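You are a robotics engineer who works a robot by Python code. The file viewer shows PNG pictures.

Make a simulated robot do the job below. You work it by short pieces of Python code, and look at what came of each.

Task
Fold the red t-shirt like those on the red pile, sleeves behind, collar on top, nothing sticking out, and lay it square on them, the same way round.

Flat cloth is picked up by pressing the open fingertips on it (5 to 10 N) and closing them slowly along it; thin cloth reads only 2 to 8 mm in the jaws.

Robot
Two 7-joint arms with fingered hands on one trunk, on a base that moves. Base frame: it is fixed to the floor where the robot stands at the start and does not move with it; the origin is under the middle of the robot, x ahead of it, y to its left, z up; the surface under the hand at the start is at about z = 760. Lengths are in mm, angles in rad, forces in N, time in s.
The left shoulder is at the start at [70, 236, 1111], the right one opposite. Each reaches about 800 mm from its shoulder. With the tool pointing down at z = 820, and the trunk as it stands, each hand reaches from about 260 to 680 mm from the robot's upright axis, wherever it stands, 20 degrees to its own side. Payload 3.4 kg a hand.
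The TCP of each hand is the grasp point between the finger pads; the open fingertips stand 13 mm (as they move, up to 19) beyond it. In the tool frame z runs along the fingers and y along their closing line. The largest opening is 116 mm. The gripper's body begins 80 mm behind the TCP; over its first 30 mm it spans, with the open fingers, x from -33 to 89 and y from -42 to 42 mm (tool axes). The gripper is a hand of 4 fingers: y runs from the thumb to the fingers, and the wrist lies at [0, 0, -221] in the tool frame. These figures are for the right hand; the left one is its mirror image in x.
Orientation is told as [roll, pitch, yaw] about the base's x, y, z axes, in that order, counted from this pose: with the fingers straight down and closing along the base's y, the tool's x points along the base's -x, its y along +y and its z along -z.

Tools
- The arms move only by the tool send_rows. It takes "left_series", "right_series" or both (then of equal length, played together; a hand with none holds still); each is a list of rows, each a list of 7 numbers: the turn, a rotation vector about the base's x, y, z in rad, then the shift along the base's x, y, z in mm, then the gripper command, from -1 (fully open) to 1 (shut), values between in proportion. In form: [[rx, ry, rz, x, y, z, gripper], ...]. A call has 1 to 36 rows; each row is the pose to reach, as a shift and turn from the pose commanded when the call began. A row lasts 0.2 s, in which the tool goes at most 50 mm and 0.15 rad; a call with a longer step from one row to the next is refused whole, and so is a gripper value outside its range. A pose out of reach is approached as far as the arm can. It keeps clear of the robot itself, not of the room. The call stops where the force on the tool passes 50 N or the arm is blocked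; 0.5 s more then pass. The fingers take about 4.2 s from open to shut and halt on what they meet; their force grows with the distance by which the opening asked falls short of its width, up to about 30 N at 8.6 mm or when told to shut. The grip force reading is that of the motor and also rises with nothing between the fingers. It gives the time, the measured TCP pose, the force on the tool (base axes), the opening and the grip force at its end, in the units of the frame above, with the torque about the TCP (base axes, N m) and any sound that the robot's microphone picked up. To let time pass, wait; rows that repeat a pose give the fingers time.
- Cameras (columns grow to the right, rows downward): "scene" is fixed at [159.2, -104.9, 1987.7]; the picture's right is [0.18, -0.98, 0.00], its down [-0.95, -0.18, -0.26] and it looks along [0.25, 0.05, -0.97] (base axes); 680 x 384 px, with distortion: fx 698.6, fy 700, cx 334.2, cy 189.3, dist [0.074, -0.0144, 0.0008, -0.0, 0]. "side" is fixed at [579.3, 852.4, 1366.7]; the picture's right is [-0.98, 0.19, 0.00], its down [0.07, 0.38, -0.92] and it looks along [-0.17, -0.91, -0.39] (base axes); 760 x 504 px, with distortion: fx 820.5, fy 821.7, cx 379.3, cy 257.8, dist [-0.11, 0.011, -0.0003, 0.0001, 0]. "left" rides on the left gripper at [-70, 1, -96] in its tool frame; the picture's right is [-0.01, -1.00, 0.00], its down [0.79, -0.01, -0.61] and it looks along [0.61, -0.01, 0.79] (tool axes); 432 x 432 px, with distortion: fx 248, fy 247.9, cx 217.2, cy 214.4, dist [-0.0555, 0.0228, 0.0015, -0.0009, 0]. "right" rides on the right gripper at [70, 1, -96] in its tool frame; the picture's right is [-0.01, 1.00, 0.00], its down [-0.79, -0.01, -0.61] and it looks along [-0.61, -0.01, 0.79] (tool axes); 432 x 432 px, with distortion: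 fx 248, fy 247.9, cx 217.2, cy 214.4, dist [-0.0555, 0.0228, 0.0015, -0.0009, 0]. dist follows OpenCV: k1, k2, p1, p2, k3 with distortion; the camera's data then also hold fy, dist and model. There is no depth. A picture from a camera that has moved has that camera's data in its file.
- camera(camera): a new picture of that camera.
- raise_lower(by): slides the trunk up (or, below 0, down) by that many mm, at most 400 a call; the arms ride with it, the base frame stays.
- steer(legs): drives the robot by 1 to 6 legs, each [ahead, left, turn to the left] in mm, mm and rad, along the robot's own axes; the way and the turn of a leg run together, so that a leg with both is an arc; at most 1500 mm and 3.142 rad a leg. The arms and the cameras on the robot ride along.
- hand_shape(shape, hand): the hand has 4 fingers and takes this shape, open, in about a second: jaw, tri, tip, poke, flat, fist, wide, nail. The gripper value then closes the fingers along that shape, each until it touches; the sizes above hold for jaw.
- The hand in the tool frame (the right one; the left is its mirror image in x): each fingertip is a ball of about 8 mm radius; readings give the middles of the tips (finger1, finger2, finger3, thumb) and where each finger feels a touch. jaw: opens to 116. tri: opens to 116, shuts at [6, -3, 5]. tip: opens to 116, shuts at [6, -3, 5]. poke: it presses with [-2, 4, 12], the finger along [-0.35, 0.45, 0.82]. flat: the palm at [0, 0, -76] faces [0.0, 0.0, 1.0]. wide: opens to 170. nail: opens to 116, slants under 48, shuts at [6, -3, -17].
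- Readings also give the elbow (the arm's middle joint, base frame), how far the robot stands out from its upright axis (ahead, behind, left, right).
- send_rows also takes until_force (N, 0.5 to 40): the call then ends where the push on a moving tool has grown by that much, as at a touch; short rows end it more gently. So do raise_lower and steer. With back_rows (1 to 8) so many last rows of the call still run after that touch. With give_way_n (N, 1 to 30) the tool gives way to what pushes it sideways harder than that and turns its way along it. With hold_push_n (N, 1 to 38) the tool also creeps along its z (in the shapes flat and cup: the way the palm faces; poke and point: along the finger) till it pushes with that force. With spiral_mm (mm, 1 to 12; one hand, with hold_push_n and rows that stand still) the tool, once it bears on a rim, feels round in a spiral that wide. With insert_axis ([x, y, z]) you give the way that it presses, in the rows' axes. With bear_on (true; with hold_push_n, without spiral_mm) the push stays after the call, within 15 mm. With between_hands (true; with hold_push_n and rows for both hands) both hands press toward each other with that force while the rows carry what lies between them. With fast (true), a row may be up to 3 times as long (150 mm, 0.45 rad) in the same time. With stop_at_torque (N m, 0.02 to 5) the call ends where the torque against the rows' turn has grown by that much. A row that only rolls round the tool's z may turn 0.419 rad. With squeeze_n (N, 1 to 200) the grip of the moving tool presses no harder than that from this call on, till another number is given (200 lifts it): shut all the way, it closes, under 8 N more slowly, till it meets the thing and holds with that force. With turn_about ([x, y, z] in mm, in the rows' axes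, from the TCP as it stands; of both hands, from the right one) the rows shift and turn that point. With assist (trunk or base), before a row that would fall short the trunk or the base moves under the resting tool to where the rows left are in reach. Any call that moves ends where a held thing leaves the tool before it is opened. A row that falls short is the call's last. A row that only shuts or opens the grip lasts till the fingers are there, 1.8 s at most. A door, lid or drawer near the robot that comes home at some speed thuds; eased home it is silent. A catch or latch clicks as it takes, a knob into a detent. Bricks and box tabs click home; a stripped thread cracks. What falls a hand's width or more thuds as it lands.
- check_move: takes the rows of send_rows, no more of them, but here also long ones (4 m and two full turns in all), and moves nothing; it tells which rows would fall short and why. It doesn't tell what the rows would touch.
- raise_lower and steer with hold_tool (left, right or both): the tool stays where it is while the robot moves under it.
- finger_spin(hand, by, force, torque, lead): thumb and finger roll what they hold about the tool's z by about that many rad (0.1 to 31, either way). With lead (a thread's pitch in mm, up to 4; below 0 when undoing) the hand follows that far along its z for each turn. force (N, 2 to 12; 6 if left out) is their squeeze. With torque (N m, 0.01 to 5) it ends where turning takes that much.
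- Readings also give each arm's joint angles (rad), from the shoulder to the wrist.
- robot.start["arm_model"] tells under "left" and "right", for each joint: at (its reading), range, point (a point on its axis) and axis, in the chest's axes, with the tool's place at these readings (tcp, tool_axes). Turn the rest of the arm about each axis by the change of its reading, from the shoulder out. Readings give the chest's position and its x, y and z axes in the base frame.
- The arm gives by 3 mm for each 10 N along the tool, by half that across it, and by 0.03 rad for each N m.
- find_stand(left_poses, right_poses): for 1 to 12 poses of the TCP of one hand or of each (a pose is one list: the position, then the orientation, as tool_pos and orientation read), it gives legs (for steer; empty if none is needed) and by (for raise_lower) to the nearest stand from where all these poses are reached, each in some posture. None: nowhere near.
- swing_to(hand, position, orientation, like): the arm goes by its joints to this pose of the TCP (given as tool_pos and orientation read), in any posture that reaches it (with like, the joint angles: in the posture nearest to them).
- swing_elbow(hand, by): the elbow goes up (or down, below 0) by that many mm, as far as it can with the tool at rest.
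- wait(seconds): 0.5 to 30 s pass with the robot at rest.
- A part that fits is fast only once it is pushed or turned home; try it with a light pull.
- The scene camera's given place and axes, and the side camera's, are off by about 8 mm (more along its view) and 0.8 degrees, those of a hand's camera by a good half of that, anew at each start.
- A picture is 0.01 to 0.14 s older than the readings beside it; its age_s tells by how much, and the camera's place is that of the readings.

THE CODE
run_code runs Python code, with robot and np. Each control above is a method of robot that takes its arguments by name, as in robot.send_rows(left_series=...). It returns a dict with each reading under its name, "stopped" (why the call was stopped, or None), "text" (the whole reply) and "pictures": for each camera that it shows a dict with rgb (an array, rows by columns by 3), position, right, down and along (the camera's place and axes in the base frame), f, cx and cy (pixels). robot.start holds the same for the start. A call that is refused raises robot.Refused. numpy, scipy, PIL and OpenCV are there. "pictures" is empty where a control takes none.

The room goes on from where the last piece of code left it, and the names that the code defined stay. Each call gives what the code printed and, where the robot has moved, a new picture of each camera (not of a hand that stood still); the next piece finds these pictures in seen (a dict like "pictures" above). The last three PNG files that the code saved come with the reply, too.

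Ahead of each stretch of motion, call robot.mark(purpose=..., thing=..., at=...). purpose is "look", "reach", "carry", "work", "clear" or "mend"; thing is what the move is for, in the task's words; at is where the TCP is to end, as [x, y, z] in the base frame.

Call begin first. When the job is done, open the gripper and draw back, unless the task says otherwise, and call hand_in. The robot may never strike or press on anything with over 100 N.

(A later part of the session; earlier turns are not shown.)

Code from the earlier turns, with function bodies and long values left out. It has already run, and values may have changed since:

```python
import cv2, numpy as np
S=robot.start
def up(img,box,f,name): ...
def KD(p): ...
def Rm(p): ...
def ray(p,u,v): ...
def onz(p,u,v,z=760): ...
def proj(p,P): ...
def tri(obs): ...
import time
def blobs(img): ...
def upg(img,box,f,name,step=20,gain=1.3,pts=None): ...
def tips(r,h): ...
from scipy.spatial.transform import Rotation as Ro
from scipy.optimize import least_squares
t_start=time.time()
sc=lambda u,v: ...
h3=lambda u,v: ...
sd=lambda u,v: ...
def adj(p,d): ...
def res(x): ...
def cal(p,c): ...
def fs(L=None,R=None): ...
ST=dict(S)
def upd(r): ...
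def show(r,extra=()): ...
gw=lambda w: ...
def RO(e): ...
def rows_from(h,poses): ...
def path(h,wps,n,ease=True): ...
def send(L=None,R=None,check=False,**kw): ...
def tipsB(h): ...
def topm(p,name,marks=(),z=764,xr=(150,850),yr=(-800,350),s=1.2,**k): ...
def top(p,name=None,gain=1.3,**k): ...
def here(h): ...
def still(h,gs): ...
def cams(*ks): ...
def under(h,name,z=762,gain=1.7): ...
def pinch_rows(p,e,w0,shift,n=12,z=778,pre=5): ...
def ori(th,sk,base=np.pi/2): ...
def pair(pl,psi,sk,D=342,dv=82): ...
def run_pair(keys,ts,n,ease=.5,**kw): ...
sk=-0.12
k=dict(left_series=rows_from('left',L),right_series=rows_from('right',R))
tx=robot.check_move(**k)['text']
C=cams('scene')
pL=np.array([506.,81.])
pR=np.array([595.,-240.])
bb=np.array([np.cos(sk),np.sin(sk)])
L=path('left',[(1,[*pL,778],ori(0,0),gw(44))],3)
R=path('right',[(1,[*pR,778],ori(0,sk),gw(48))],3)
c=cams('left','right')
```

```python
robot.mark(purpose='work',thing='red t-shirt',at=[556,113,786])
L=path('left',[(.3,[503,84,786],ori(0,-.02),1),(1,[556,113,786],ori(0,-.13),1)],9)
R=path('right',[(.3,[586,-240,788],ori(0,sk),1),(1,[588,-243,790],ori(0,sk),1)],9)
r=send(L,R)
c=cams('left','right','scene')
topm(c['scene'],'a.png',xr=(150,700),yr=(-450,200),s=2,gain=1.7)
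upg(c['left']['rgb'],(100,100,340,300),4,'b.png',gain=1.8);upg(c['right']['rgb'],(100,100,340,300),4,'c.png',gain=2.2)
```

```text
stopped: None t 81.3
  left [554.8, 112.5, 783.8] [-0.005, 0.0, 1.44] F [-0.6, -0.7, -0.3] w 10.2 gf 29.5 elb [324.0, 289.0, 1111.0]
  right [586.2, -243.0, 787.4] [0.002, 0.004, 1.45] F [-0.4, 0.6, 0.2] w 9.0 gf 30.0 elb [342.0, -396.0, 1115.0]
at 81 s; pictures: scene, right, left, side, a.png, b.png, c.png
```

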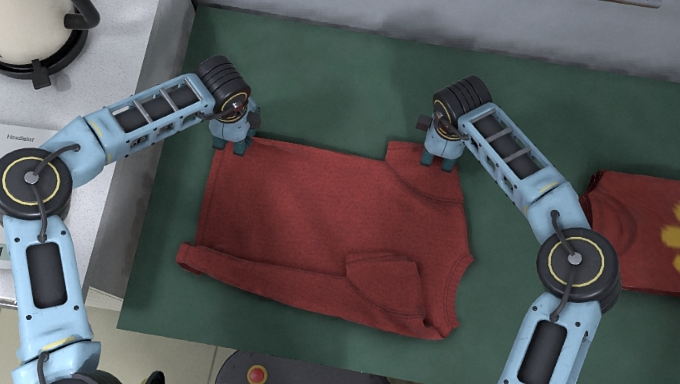

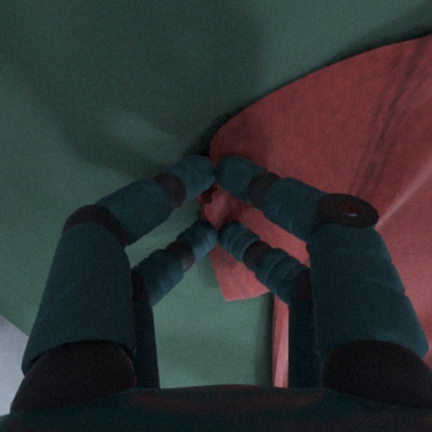

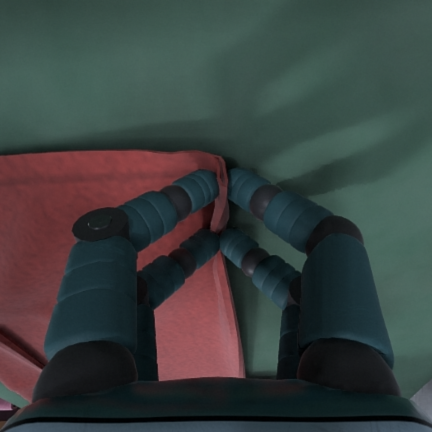

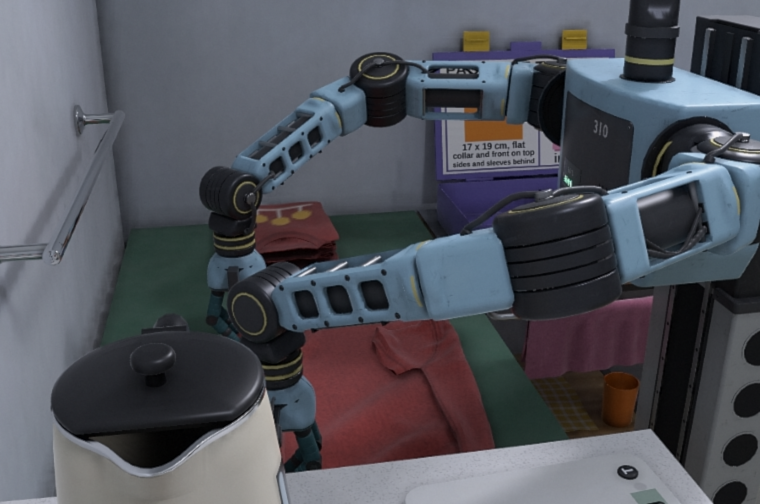

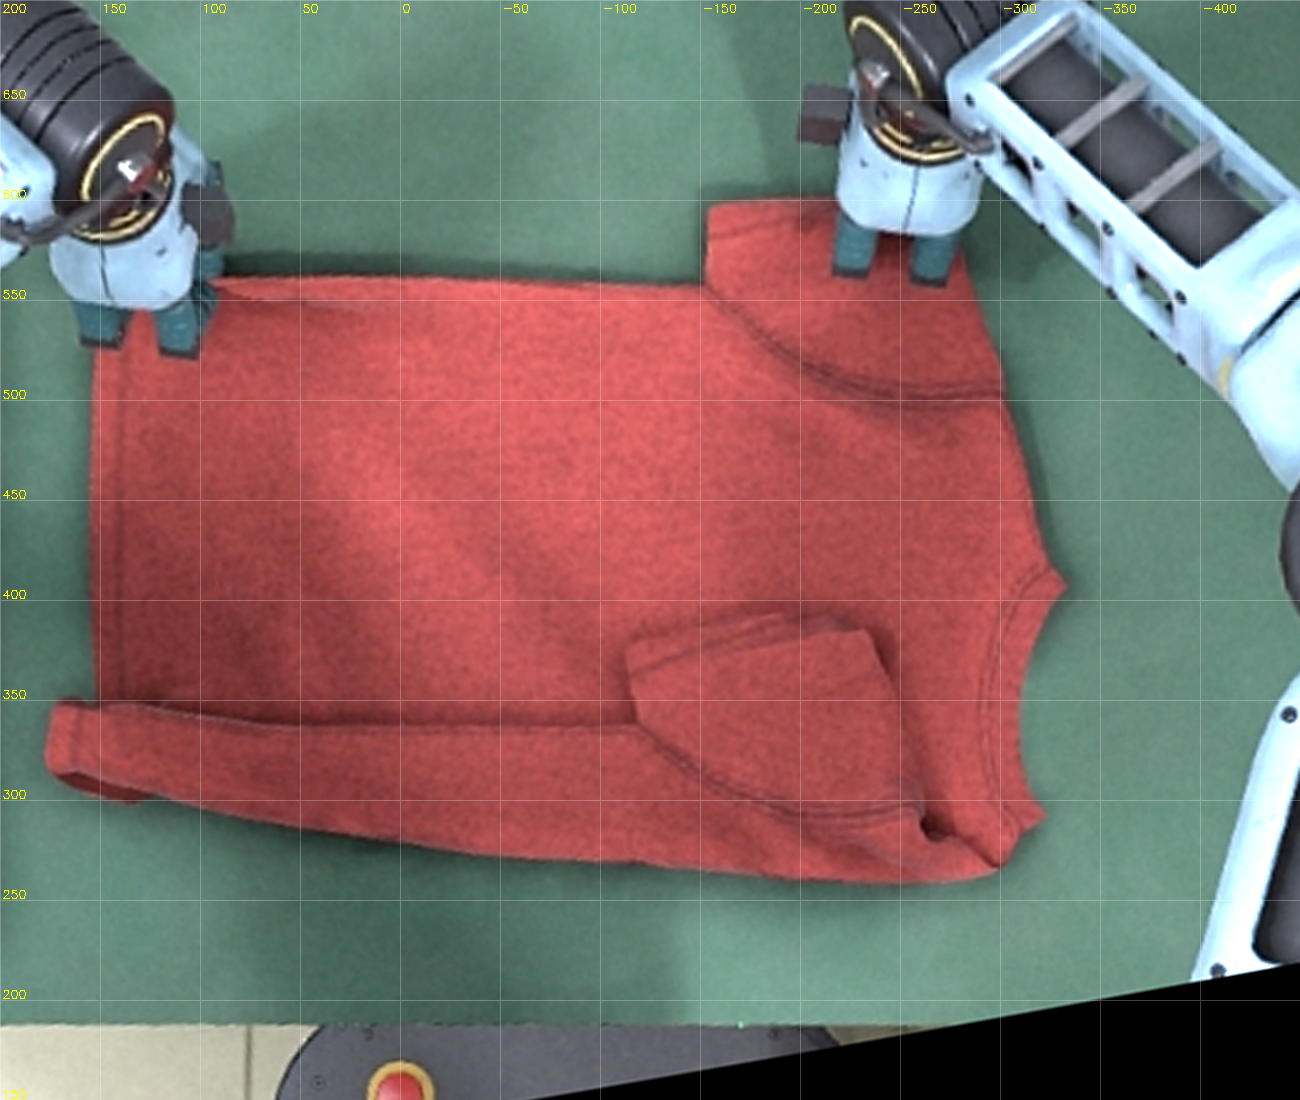

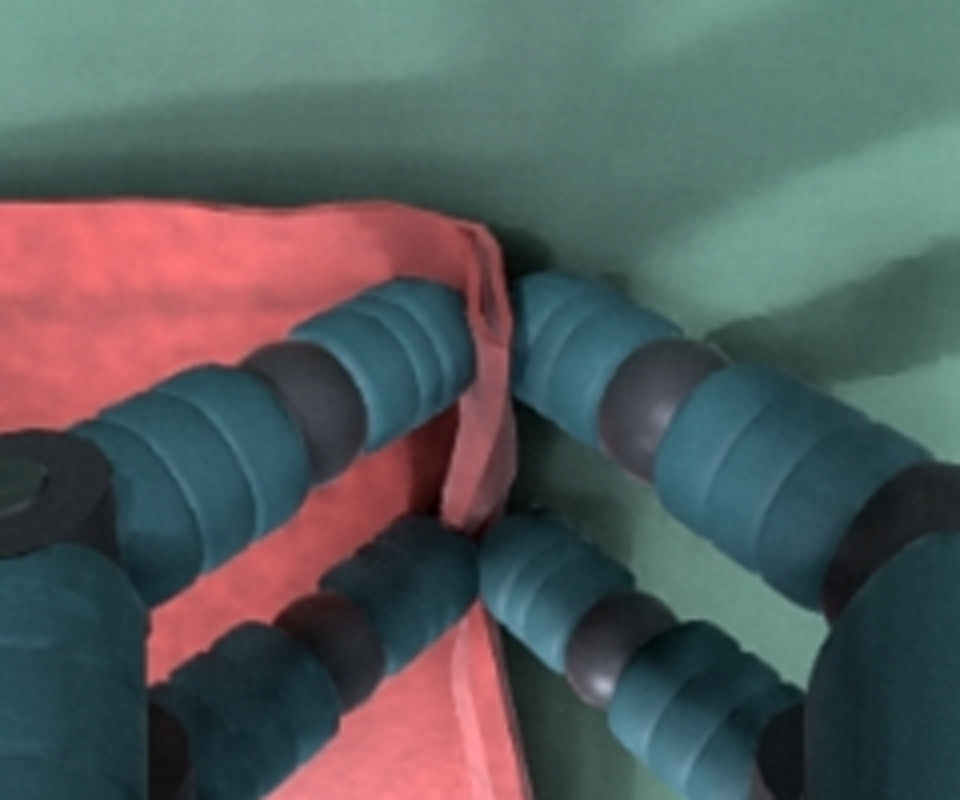

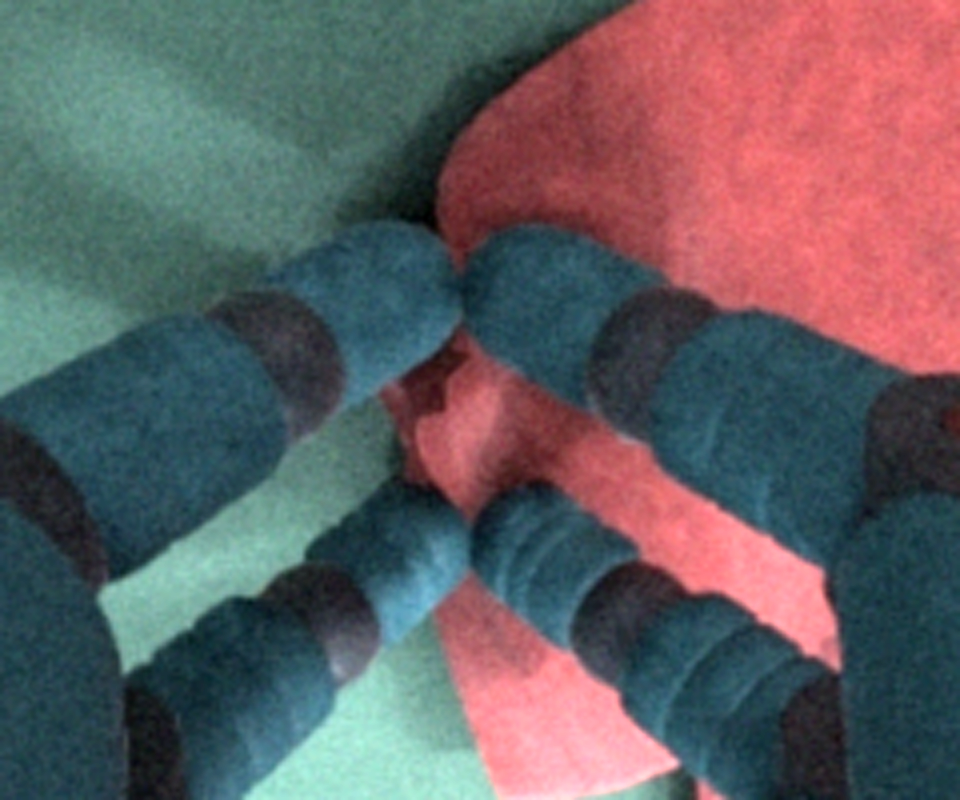

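```python
sk=-0.095
L=path('left',[(.25,[532,115,806],ori(.05,-.12),1),(.5,[492,118,816],ori(.2,sk),1),(.78,[450,122,806],ori(.35,sk),1),(1,[426,125,788],ori(.45,sk),1)],18)
R=path('right',[(.25,[545,-234,848],ori(.05,sk),1),(.5,[462,-226,874],ori(.15,sk),1),(.78,[368,-218,846],ori(.15,sk),1),(1,[322,-214,795],ori(.15,sk),1)],18)
k=dict(left_series=rows_from('left',L),right_series=rows_from('right',R))
tx=robot.check_move(**k)['text'];print(tx)
if 'every row is in reach' in tx:
    robot.mark(purpose='work',thing='red t-shirt',at=[322,-214,795]);r=send(L,R)
C=cams('scene','right','left')
topm(C['scene'],'a.png',xr=(150,700),yr=(-450,200),s=2,gain=1.7)
```

```text
every row is in reach
left fingertips at the last pose, as now bent (base frame): [[424.0, 145.0, 784.0], [420.0, 107.0, 784.0], [433.0, 106.0, 789.0], [438.0, 144.0, 790.0]]
right fingertips at the last pose, as now bent (base frame): [[315.0, -232.0, 793.0], [318.0, -194.0, 793.0], [333.0, -196.0, 794.0], [330.0, -234.0, 794.0]]
stopped: None t 88.5
  left [426.1, 125.8, 788.1] [-0.445, 0.0, 1.478] F [0.7, -0.6, 1.1] w 10.2 gf 29.9 elb [227.0, 393.0, 1113.0]
  right [321.3, -213.3, 795.5] [-0.145, -0.005, 1.478] F [0.6, 0.3, 0.3] w 9.0 gf 29.9 elb [292.0, -481.0, 1159.0]
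at 89 s; pictures: scene, right, left, side, a.png
```

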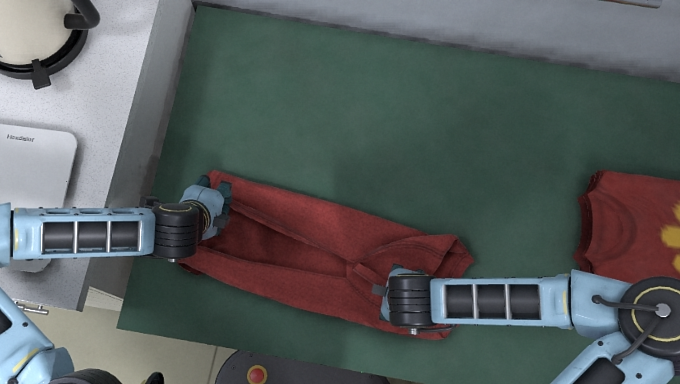

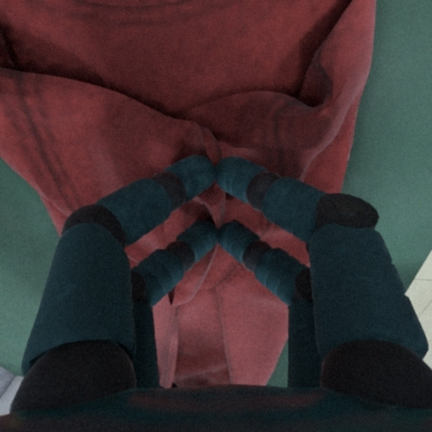

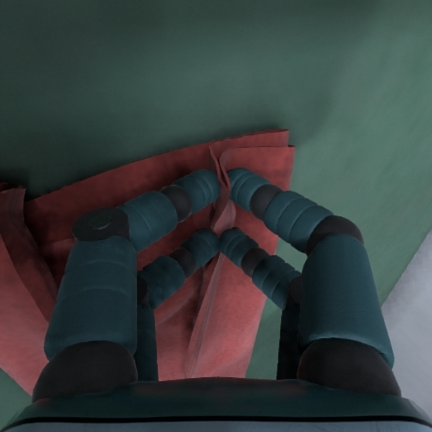

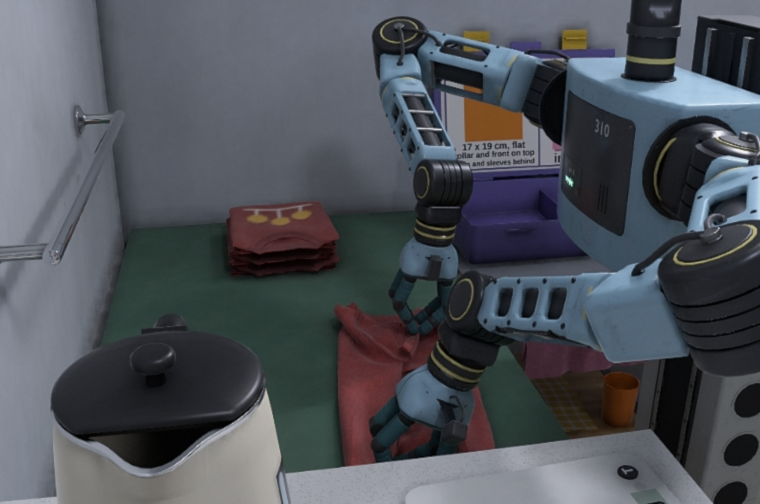

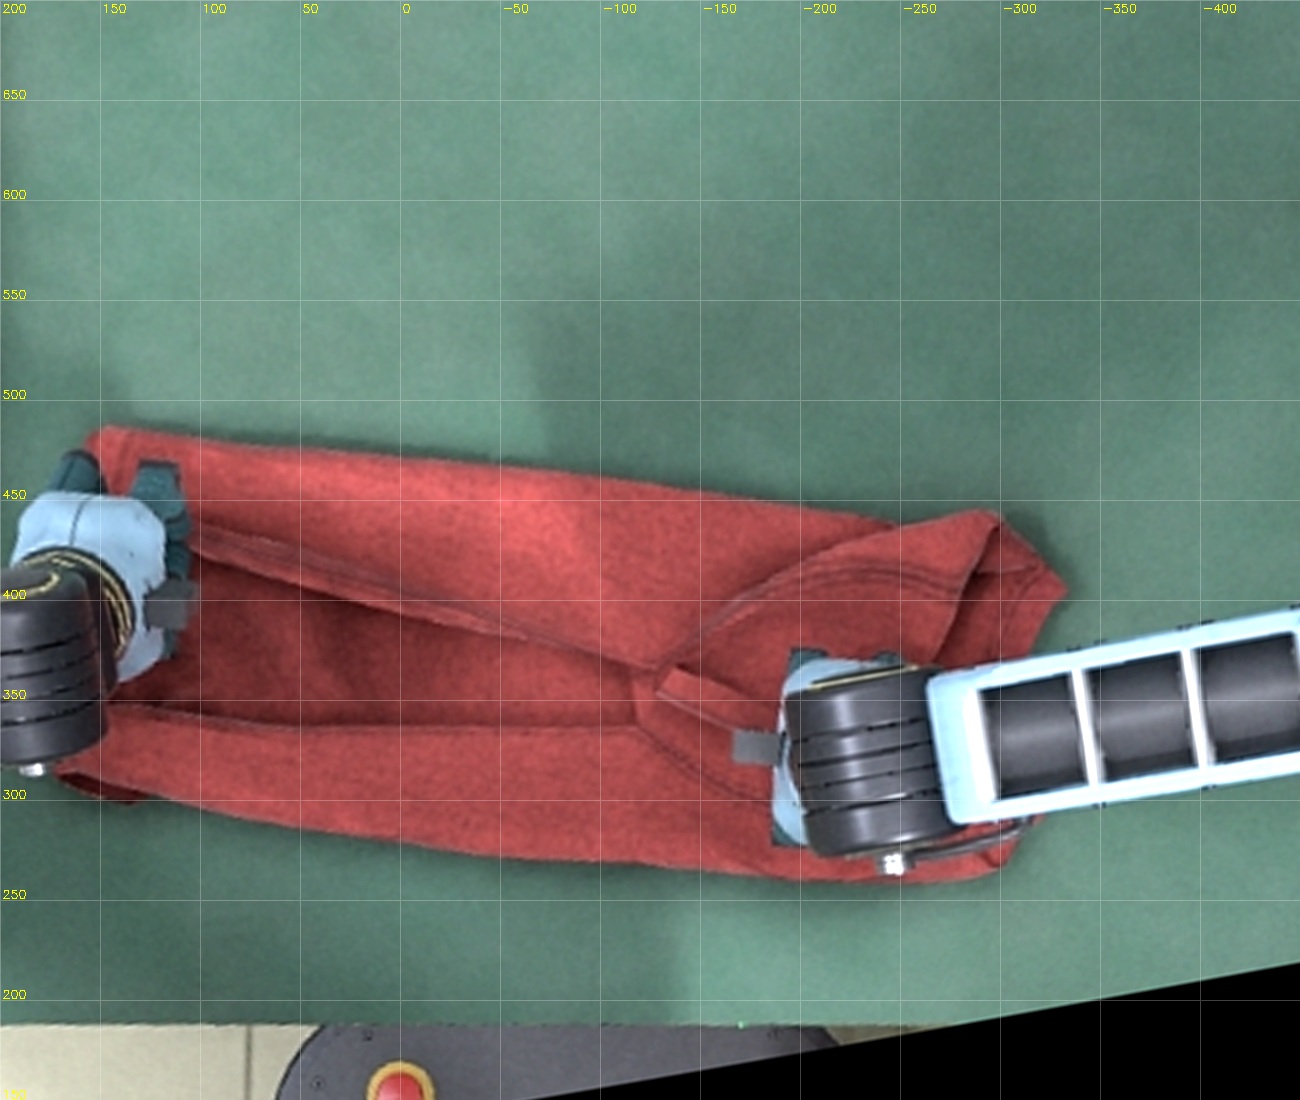

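```python
R=path('right',[(.25,[385,-219,850],ori(.12,sk),1),(.48,[462,-226,856],ori(.25,sk),1),(.75,[392,-221,842],ori(.25,sk),1),(1,[343,-217,792],ori(.25,sk),1)],17)
tx=robot.check_move(right_series=rows_from('right',R))['text'];print(tx)
if 'every row is in reach' in tx:
    robot.mark(purpose='mend',thing='red t-shirt',at=[343,-217,792]);r=send(None,R)
C=cams('scene','right','side')
topm(C['scene'],'a.png',xr=(150,700),yr=(-450,200),s=2,gain=1.7)
upg(C['side']['rgb'],(280,260,540,480),4,'b.png',gain=1.8)
```

```text
every row is in reach
right fingertips at the last pose, as now bent (base frame): [[337.0, -236.0, 789.0], [340.0, -198.0, 789.0], [355.0, -199.0, 791.0], [352.0, -237.0, 792.0]]
stopped: None t 92.4
  left [426.3, 125.7, 788.3] [-0.445, 0.0, 1.478] F [0.7, -0.1, 0.8] w 10.4 gf 30.2 elb [227.0, 393.0, 1113.0]
  right [343.9, -216.9, 792.3] [-0.248, -0.002, 1.478] F [0.8, 0.3, 0.1] w 9.0 gf 30.5 elb [292.0, -483.0, 1148.0]
at 92 s; pictures: scene, right, side, a.png, b.png
```

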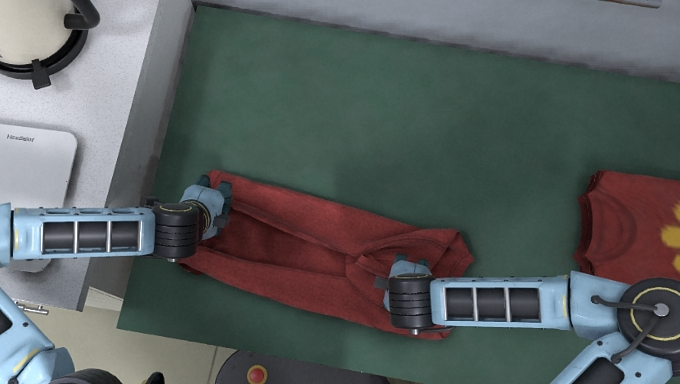

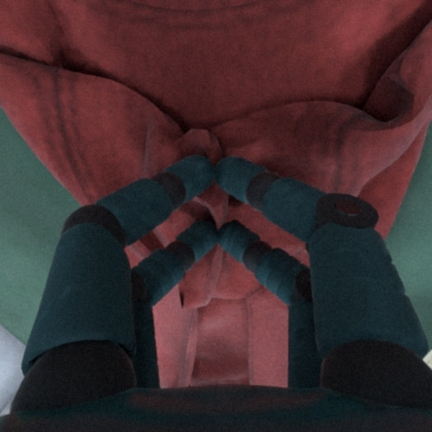

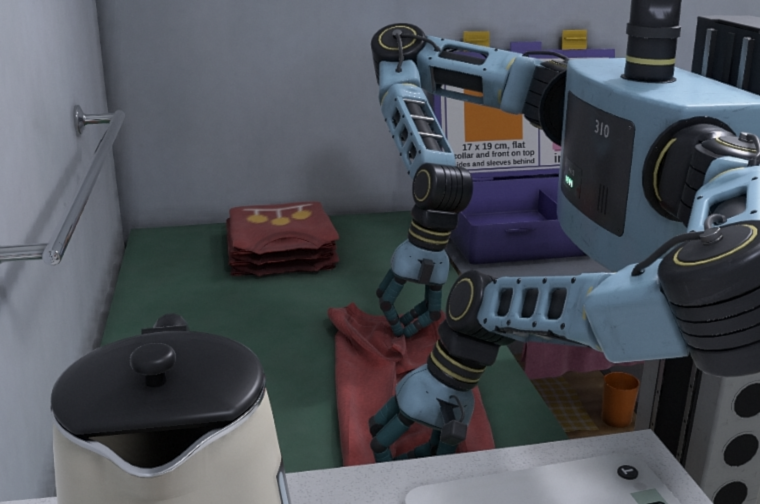

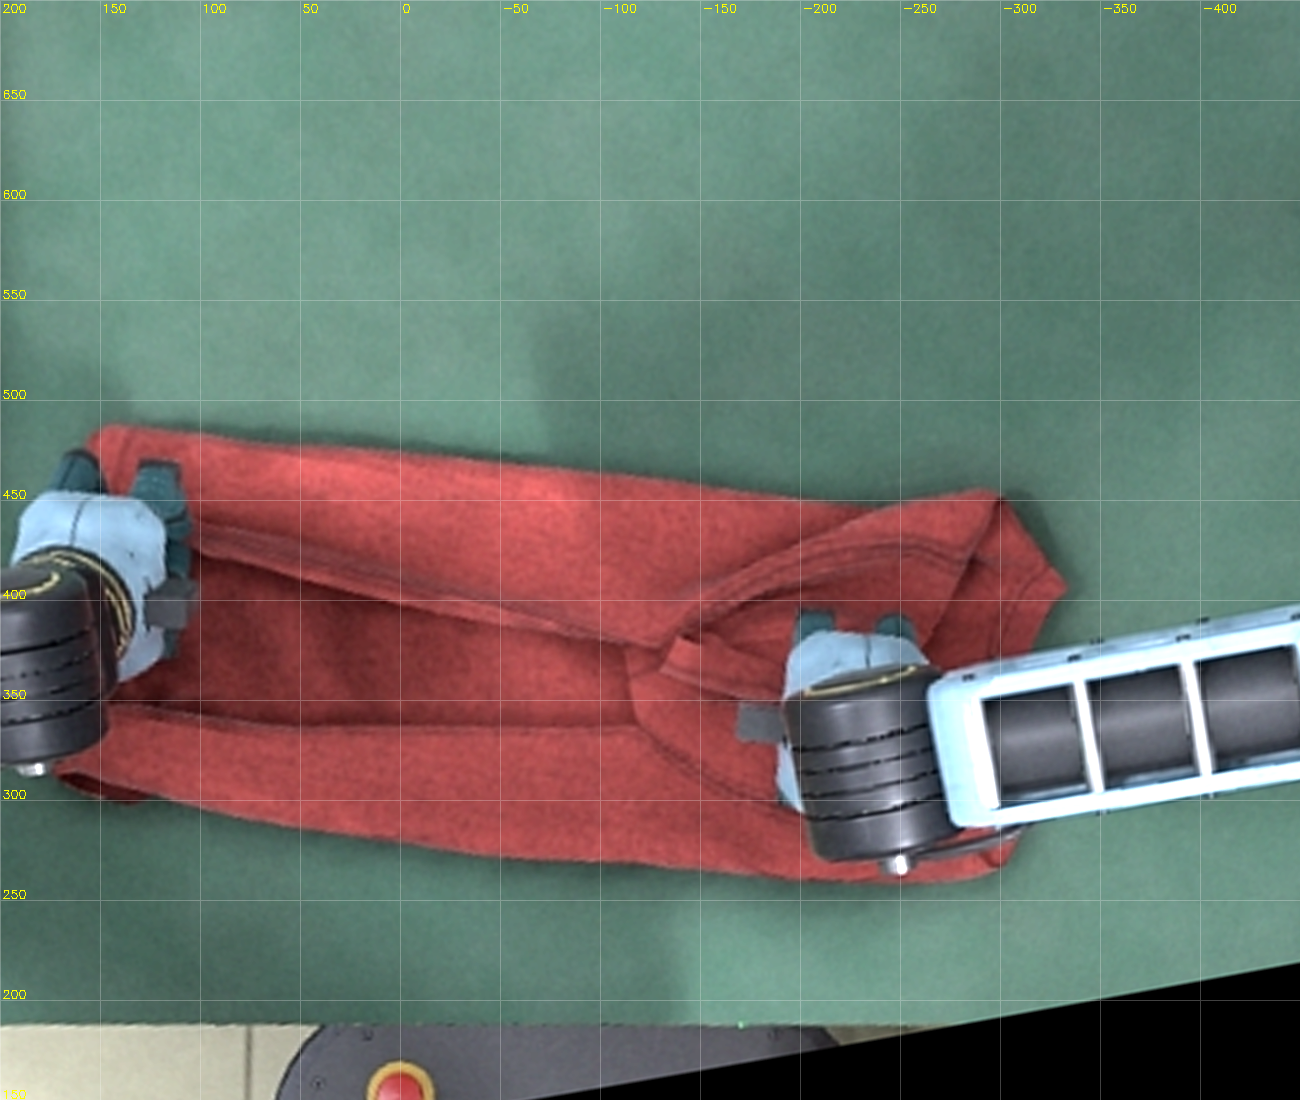

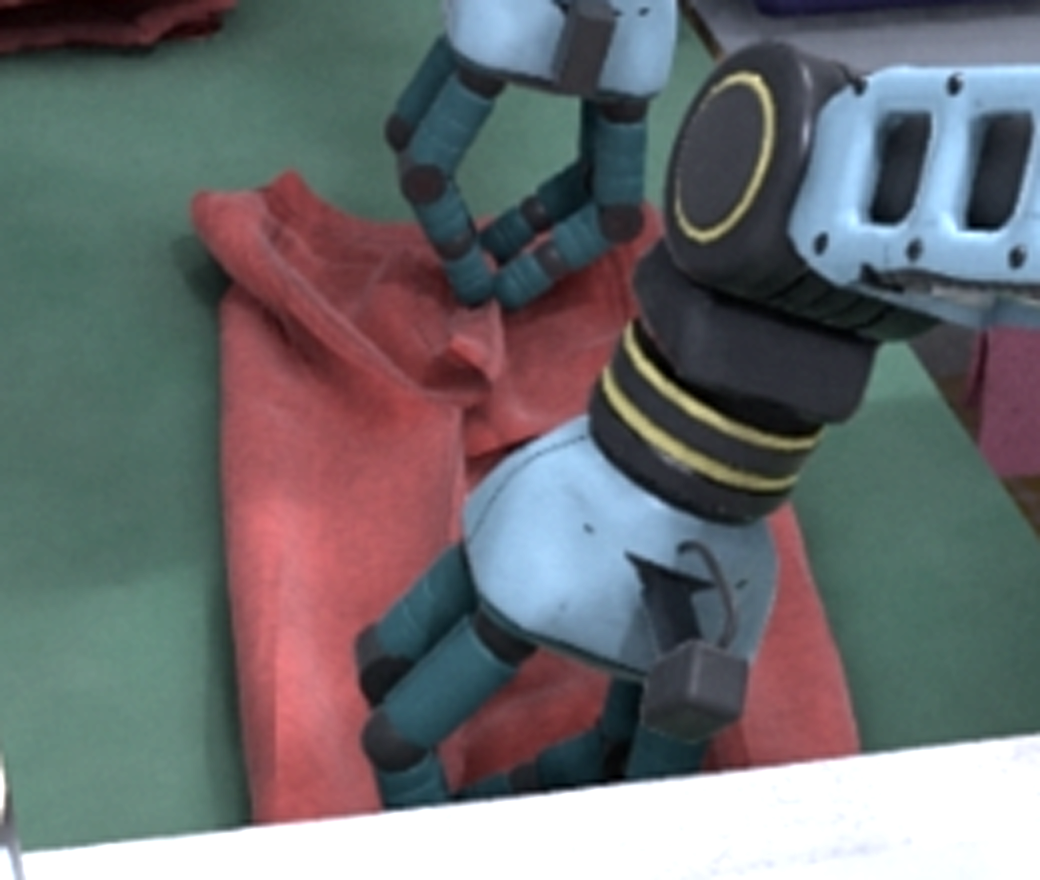

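```python
robot.mark(purpose='clear',thing='red t-shirt',at=[400,100,900])
r=send(still('left',[gw(32)]),still('right',[gw(32)]))
L=path('left',[(.4,[412,126,826],ori(.4,sk),gw(36)),(1,[385,60,885],ori(0,sk,2.2),gw(42))],9)
R=path('right',[(.4,[338,-217,832],ori(.2,sk),gw(36)),(1,[430,-330,885],ori(0,sk,2.2),gw(42))],9)
r=send(L,R)
C=cams('scene','right','side')
topm(C['scene'],'a.png',xr=(150,700),yr=(-450,200),s=2,gain=1.7)
upg(C['side']['rgb'],(280,260,540,480),4,'b.png',gain=1.8)
Y=np.pi-0.105
print(fs([[256,-288,778,0,0,Y]],[[449,-308,778,0,0,Y]]),fs([[300,135,800,-0.3,0,Y]],[[493,115,800,-0.3,0,Y]]),fs([[300,135,800,0.3,0,Y]],[[493,115,800,0.3,0,Y]]))
print(ST['left_joint angles'],ST['right_joint angles'],time.time()-t_start)
```

```text
stopped: None t 93.5
  left [426.3, 125.8, 788.2] [-0.445, 0.0, 1.478] F [0.8, -0.2, 1.1] w 33.5 gf 0.0 elb [227.0, 393.0, 1113.0]
  right [343.8, -217.0, 792.2] [-0.248, -0.002, 1.478] F [0.7, 0.2, 0.1] w 32.3 gf 0.2 elb [292.0, -484.0, 1147.0]
Traceback (most recent call last):
  File "code35", line 6, in <module>
    r=send(L,R)
  File "code7", line 36, in send
    r=upd(robot.send_rows(**k,**kw))
          ~~~~~~~~~~~~~~~^^^^^^^^^^
Refused: row 6 steps farther than a row can; nothing moved
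at 94 s; pictures: scene, right, left, side
```

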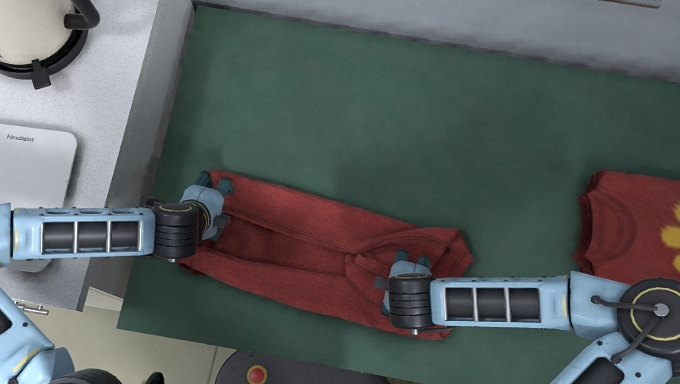

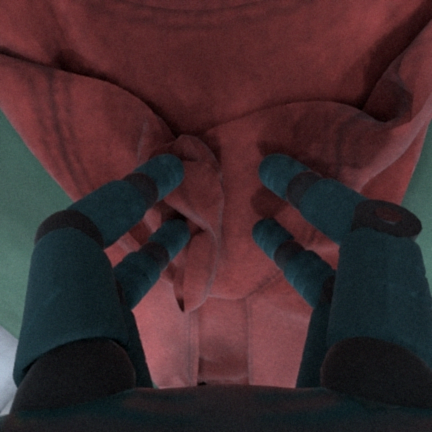

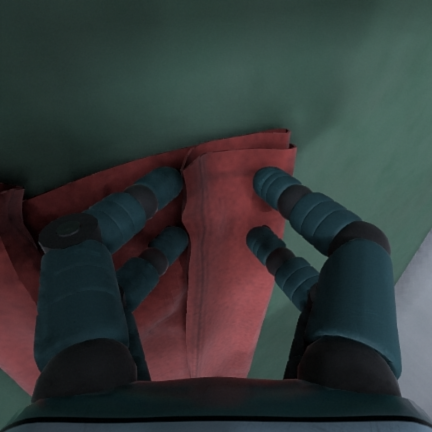

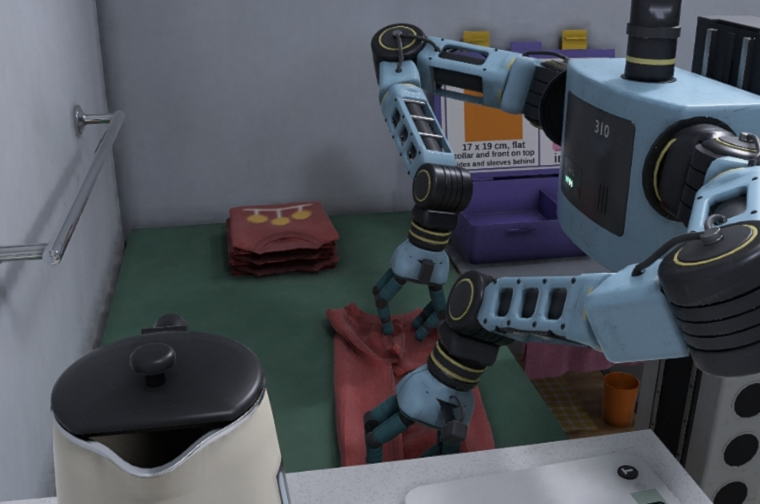

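```python
def okrows(h,poses):
    p=np.array(ST[h+'_tool_pos']);R=RO(ST[h+'_orientation'])
    for q,e,g in poses:
        if np.linalg.norm(q-p)>47 or (RO(e)*R.inv()).magnitude()>0.143: return False
        p=np.array(q);R=RO(e)
    return True
def auto(wl=None,wr=None,n=4,ease=True):
    while True:
        L=path('left',wl,n,ease) if wl else None;R=path('right',wr,n,ease) if wr else None
        if (L is None or okrows('left',L)) and (R is None or okrows('right',R)): return L,R
        n+=1
def chk(L,R):
    k={}
    if L is not None:k['left_series']=rows_from('left',L)
    if R is not None:k['right_series']=rows_from('right',R)
    tx=robot.check_move(**k)['text'];ok='every row is in reach' in tx
    if not ok:print(tx)
    return ok
AM=S['arm_model']
def fk(h,q):
    m=AM[h];R=np.eye(3);t=np.zeros(3);pts=[]
    for i in range(7):
        ax=np.array(m['axis'][i]);p=np.array(m['point'][i]);pts.append(R@p+t)
        Ri=Ro.from_rotvec(ax*(q[i]-m['at'][i])).as_matrix();t=R@(p-Ri@p)+t;R=R@Ri
    return R@np.array(m['tcp'])+t,R@np.array(m['tool_axes']).T,pts
def ik(h,P,e,base,q0=None,zc=1111):
    Rb=Ro.from_euler('z',base[2]).as_matrix();c=np.array([base[0]+3,base[1]+2,zc])
    Pt=Rb.T@(np.array(P)-c);Rt=Rb.T@RO(e).as_matrix()@np.diag([-1,1,-1]);rg=np.array(AM[h]['range'])
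    q0=np.clip(np.array(ST[h+'_joint angles']) if q0 is None else q0,rg[:,0]+.031,rg[:,1]-.031)
    def f(q):
        p,R,_=fk(h,q);return np.r_[p-Pt,200*Ro.from_matrix(R@Rt.T).as_rotvec(),0.5*(q-q0)]
    s=least_squares(f,q0,bounds=(rg[:,0]+.03,rg[:,1]-.03),max_nfev=40)
    return round(float(np.linalg.norm(s.fun[:6])),0),s.x,Rb@fk(h,s.x)[2][3]+c
Y=np.pi-0.105
for base in[(9,-72,0),(9,-72,-.2),(9,-72,-.35),(-20,-100,-.15),(9,-110,-.1),(9,-72,.2),(50,-30,.1),(50,-30,.25)]:
    o=[ik('left',[256,-288,778],[0,0,Y],base),ik('right',[449,-308,778],[0,0,Y],base),ik('left',[300,135,800],[-.3,0,Y],base),ik('right',[493,115,800],[-.3,0,Y],base)]
    print(base,[(x[0],np.round(x[1][[1,3,6]],2).tolist()) for x in o])
print(fs([[256,-288,778,0,0,Y]],[[449,-308,778,0,0,Y]]),fs([[300,135,800,-0.3,0,Y]],[[493,115,800,-0.3,0,Y]]))
print(fs([[449,-308,778,0,0,-.1]],[[256,-288,778,0,0,-.1]]),fs([[493,115,800,0,0,-.1]],[[300,135,800,0,0,-.1]]))
print(time.time()-t_start)
```

```text
(9, -72, 0) [(25.0, [-0.37, 1.44, 2.97]), (0.0, [0.9, 1.88, -0.54]), (0.0, [0.94, 2.43, 2.97]), (0.0, [-0.26, 0.85, -0.37])]
(9, -72, -0.2) [(1.0, [-0.37, 1.46, 2.97]), (0.0, [0.51, 1.66, -0.66]), (22.0, [1.09, 2.48, 2.95]), (33.0, [-0.37, 0.87, -0.43])]
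(9, -72, -0.35) [(15.0, [-0.25, 1.61, 2.97]), (0.0, [0.34, 1.46, -0.75]), (44.0, [1.19, 2.48, 2.97]), (67.0, [-0.37, 1.01, -0.44])]
(-20, -100, -0.15) [(0.0, [-0.29, 1.5, 2.97]), (0.0, [0.49, 1.56, -0.65]), (3.0, [1.22, 2.48, 2.94]), (50.0, [-0.37, 0.8, -0.45])]
(9, -110, -0.1) [(3.0, [-0.31, 1.56, 2.97]), (0.0, [0.58, 1.76, -0.51]), (15.0, [1.21, 2.48, 2.88]), (33.0, [-0.37, 0.83, -0.38])]
(9, -72, 0.2) [(52.0, [-0.37, 1.49, 2.97]), (0.0, [1.3, 2.07, -0.5]), (0.0, [0.62, 2.26, 2.95]), (0.0, [0.1, 1.23, -0.14])]
(50, -30, 0.1) [(67.0, [-0.37, 1.53, 2.97]), (0.0, [1.34, 2.13, -0.57]), (13.0, [0.69, 2.41, 2.97]), (0.0, [0.13, 1.45, -0.04])]
(50, -30, 0.25) [(84.0, [-0.37, 1.58, 2.97]), (0.0, [1.69, 2.24, -0.62]), (1.0, [0.48, 2.28, 2.97]), (0.0, [0.35, 1.64, 0.09])]
([[75.0, 0.0, 0.0], [0.0, 0.0, -0.262]], 100.0) ([[75.0, 0.0, 0.0], [0.0, 0.0, 0.262]], 0.0)
([[75.0, 0.0, 0.0], [0.0, 0.0, -0.524]], 0.0) ([[0.0, 75.0, 0.0]], 0.0)
2596.3101603984833
at 94 s; pictures: scene, side
```

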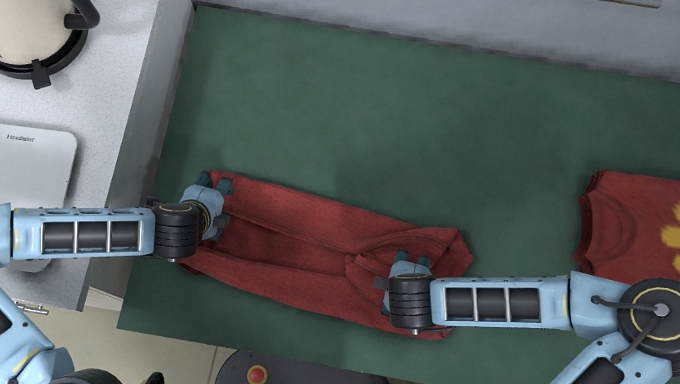

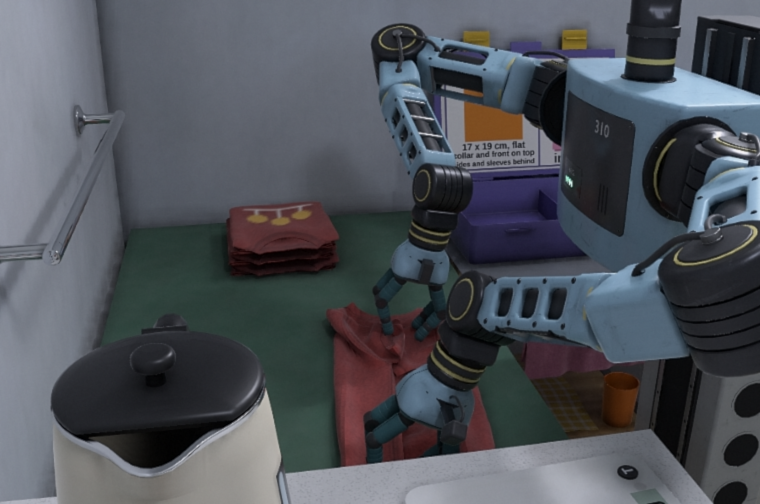

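```python
B=np.array(ST['robot x, y, heading'][:2]);dA=-0.22
def pre(p):
    v=Ro.from_euler('z',-dA).apply([p[0]-B[0],p[1]-B[1],0]);return [B[0]+v[0],B[1]+v[1],p[2]]
tL=pre([262,-280,850]);tR=pre([452,-305,850]);yL=-0.105-dA;yR=np.pi-0.105-dA
print(tL,tR,ik('left',[256,-288,778],[0,0,-.105],(9,-72,dA))[:2])
L,R=auto([(.2,[414,126,830],ori(.4,sk),gw(36)),(.6,[345,10,868],[0,0,.85],gw(40)),(1,tL,[0,0,yL],gw(40))],
         [(.2,[340,-217,836],ori(.2,sk),gw(36)),(.6,[450,-225,868],[0,0,2.3],gw(40)),(1,tR,[0,0,yR],gw(40))],n=14)
print(len(L))
if chk(L,R):
    robot.mark(purpose='reach',thing='red t-shirt',at=[452,-305,850]);r=send(L,R)
    r=upd(robot.steer(legs=[[0,0,dA]]));show(r);print(r['robot x, y, heading'])
C=cams('scene','right','side','left')
topm(C['scene'],'a.png',xr=(150,700),yr=(-450,200),s=2,gain=1.7)
topm(C['left'],'b.png',list(tipsB('left')),xr=(180,520),yr=(-420,-120),s=3,gain=1.7)
topm(C['right'],'c.png',list(tipsB('right')),xr=(180,520),yr=(-420,-120),s=3,gain=2.2)
```

```text
[np.float64(301.3471032263479), np.float64(-219.85704616040442), 850] [np.float64(492.22335917618466), np.float64(-202.7908540083044), 850] (0.0, array([ 1.40116366, -0.271784  , -1.79897658,  1.47130999, -1.71518944,
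        1.37617142,  0.31976052]))
25
stopped: None t 100.0
  left [301.0, -220.0, 850.1] [-0.002, 0.002, 0.112] F [0.2, 0.3, 0.6] w 40.0 gf 0.2 elb [340.0, 75.0, 1142.0]
  right [491.7, -203.5, 849.3] [-0.002, 0.002, -3.03] F [0.0, -0.3, 0.1] w 38.6 gf 0.1 elb [318.0, -443.0, 1152.0]
stopped: None t 101.3
  left [263.2, -279.1, 850.2] [-0.002, 0.002, -0.106] F [0.1, 0.2, -0.1] w 40.0 gf 0.1 elb [365.0, 0.0, 1143.0]
  right [453.1, -304.5, 849.5] [-0.002, 0.0, 3.033] F [0.0, 0.2, 0.3] w 38.6 gf 0.1 elb [231.0, -501.0, 1152.0]
[14.4, -75.2, -0.222]
at 101 s; pictures: scene, right, left, side, a.png, b.png, c.png
```

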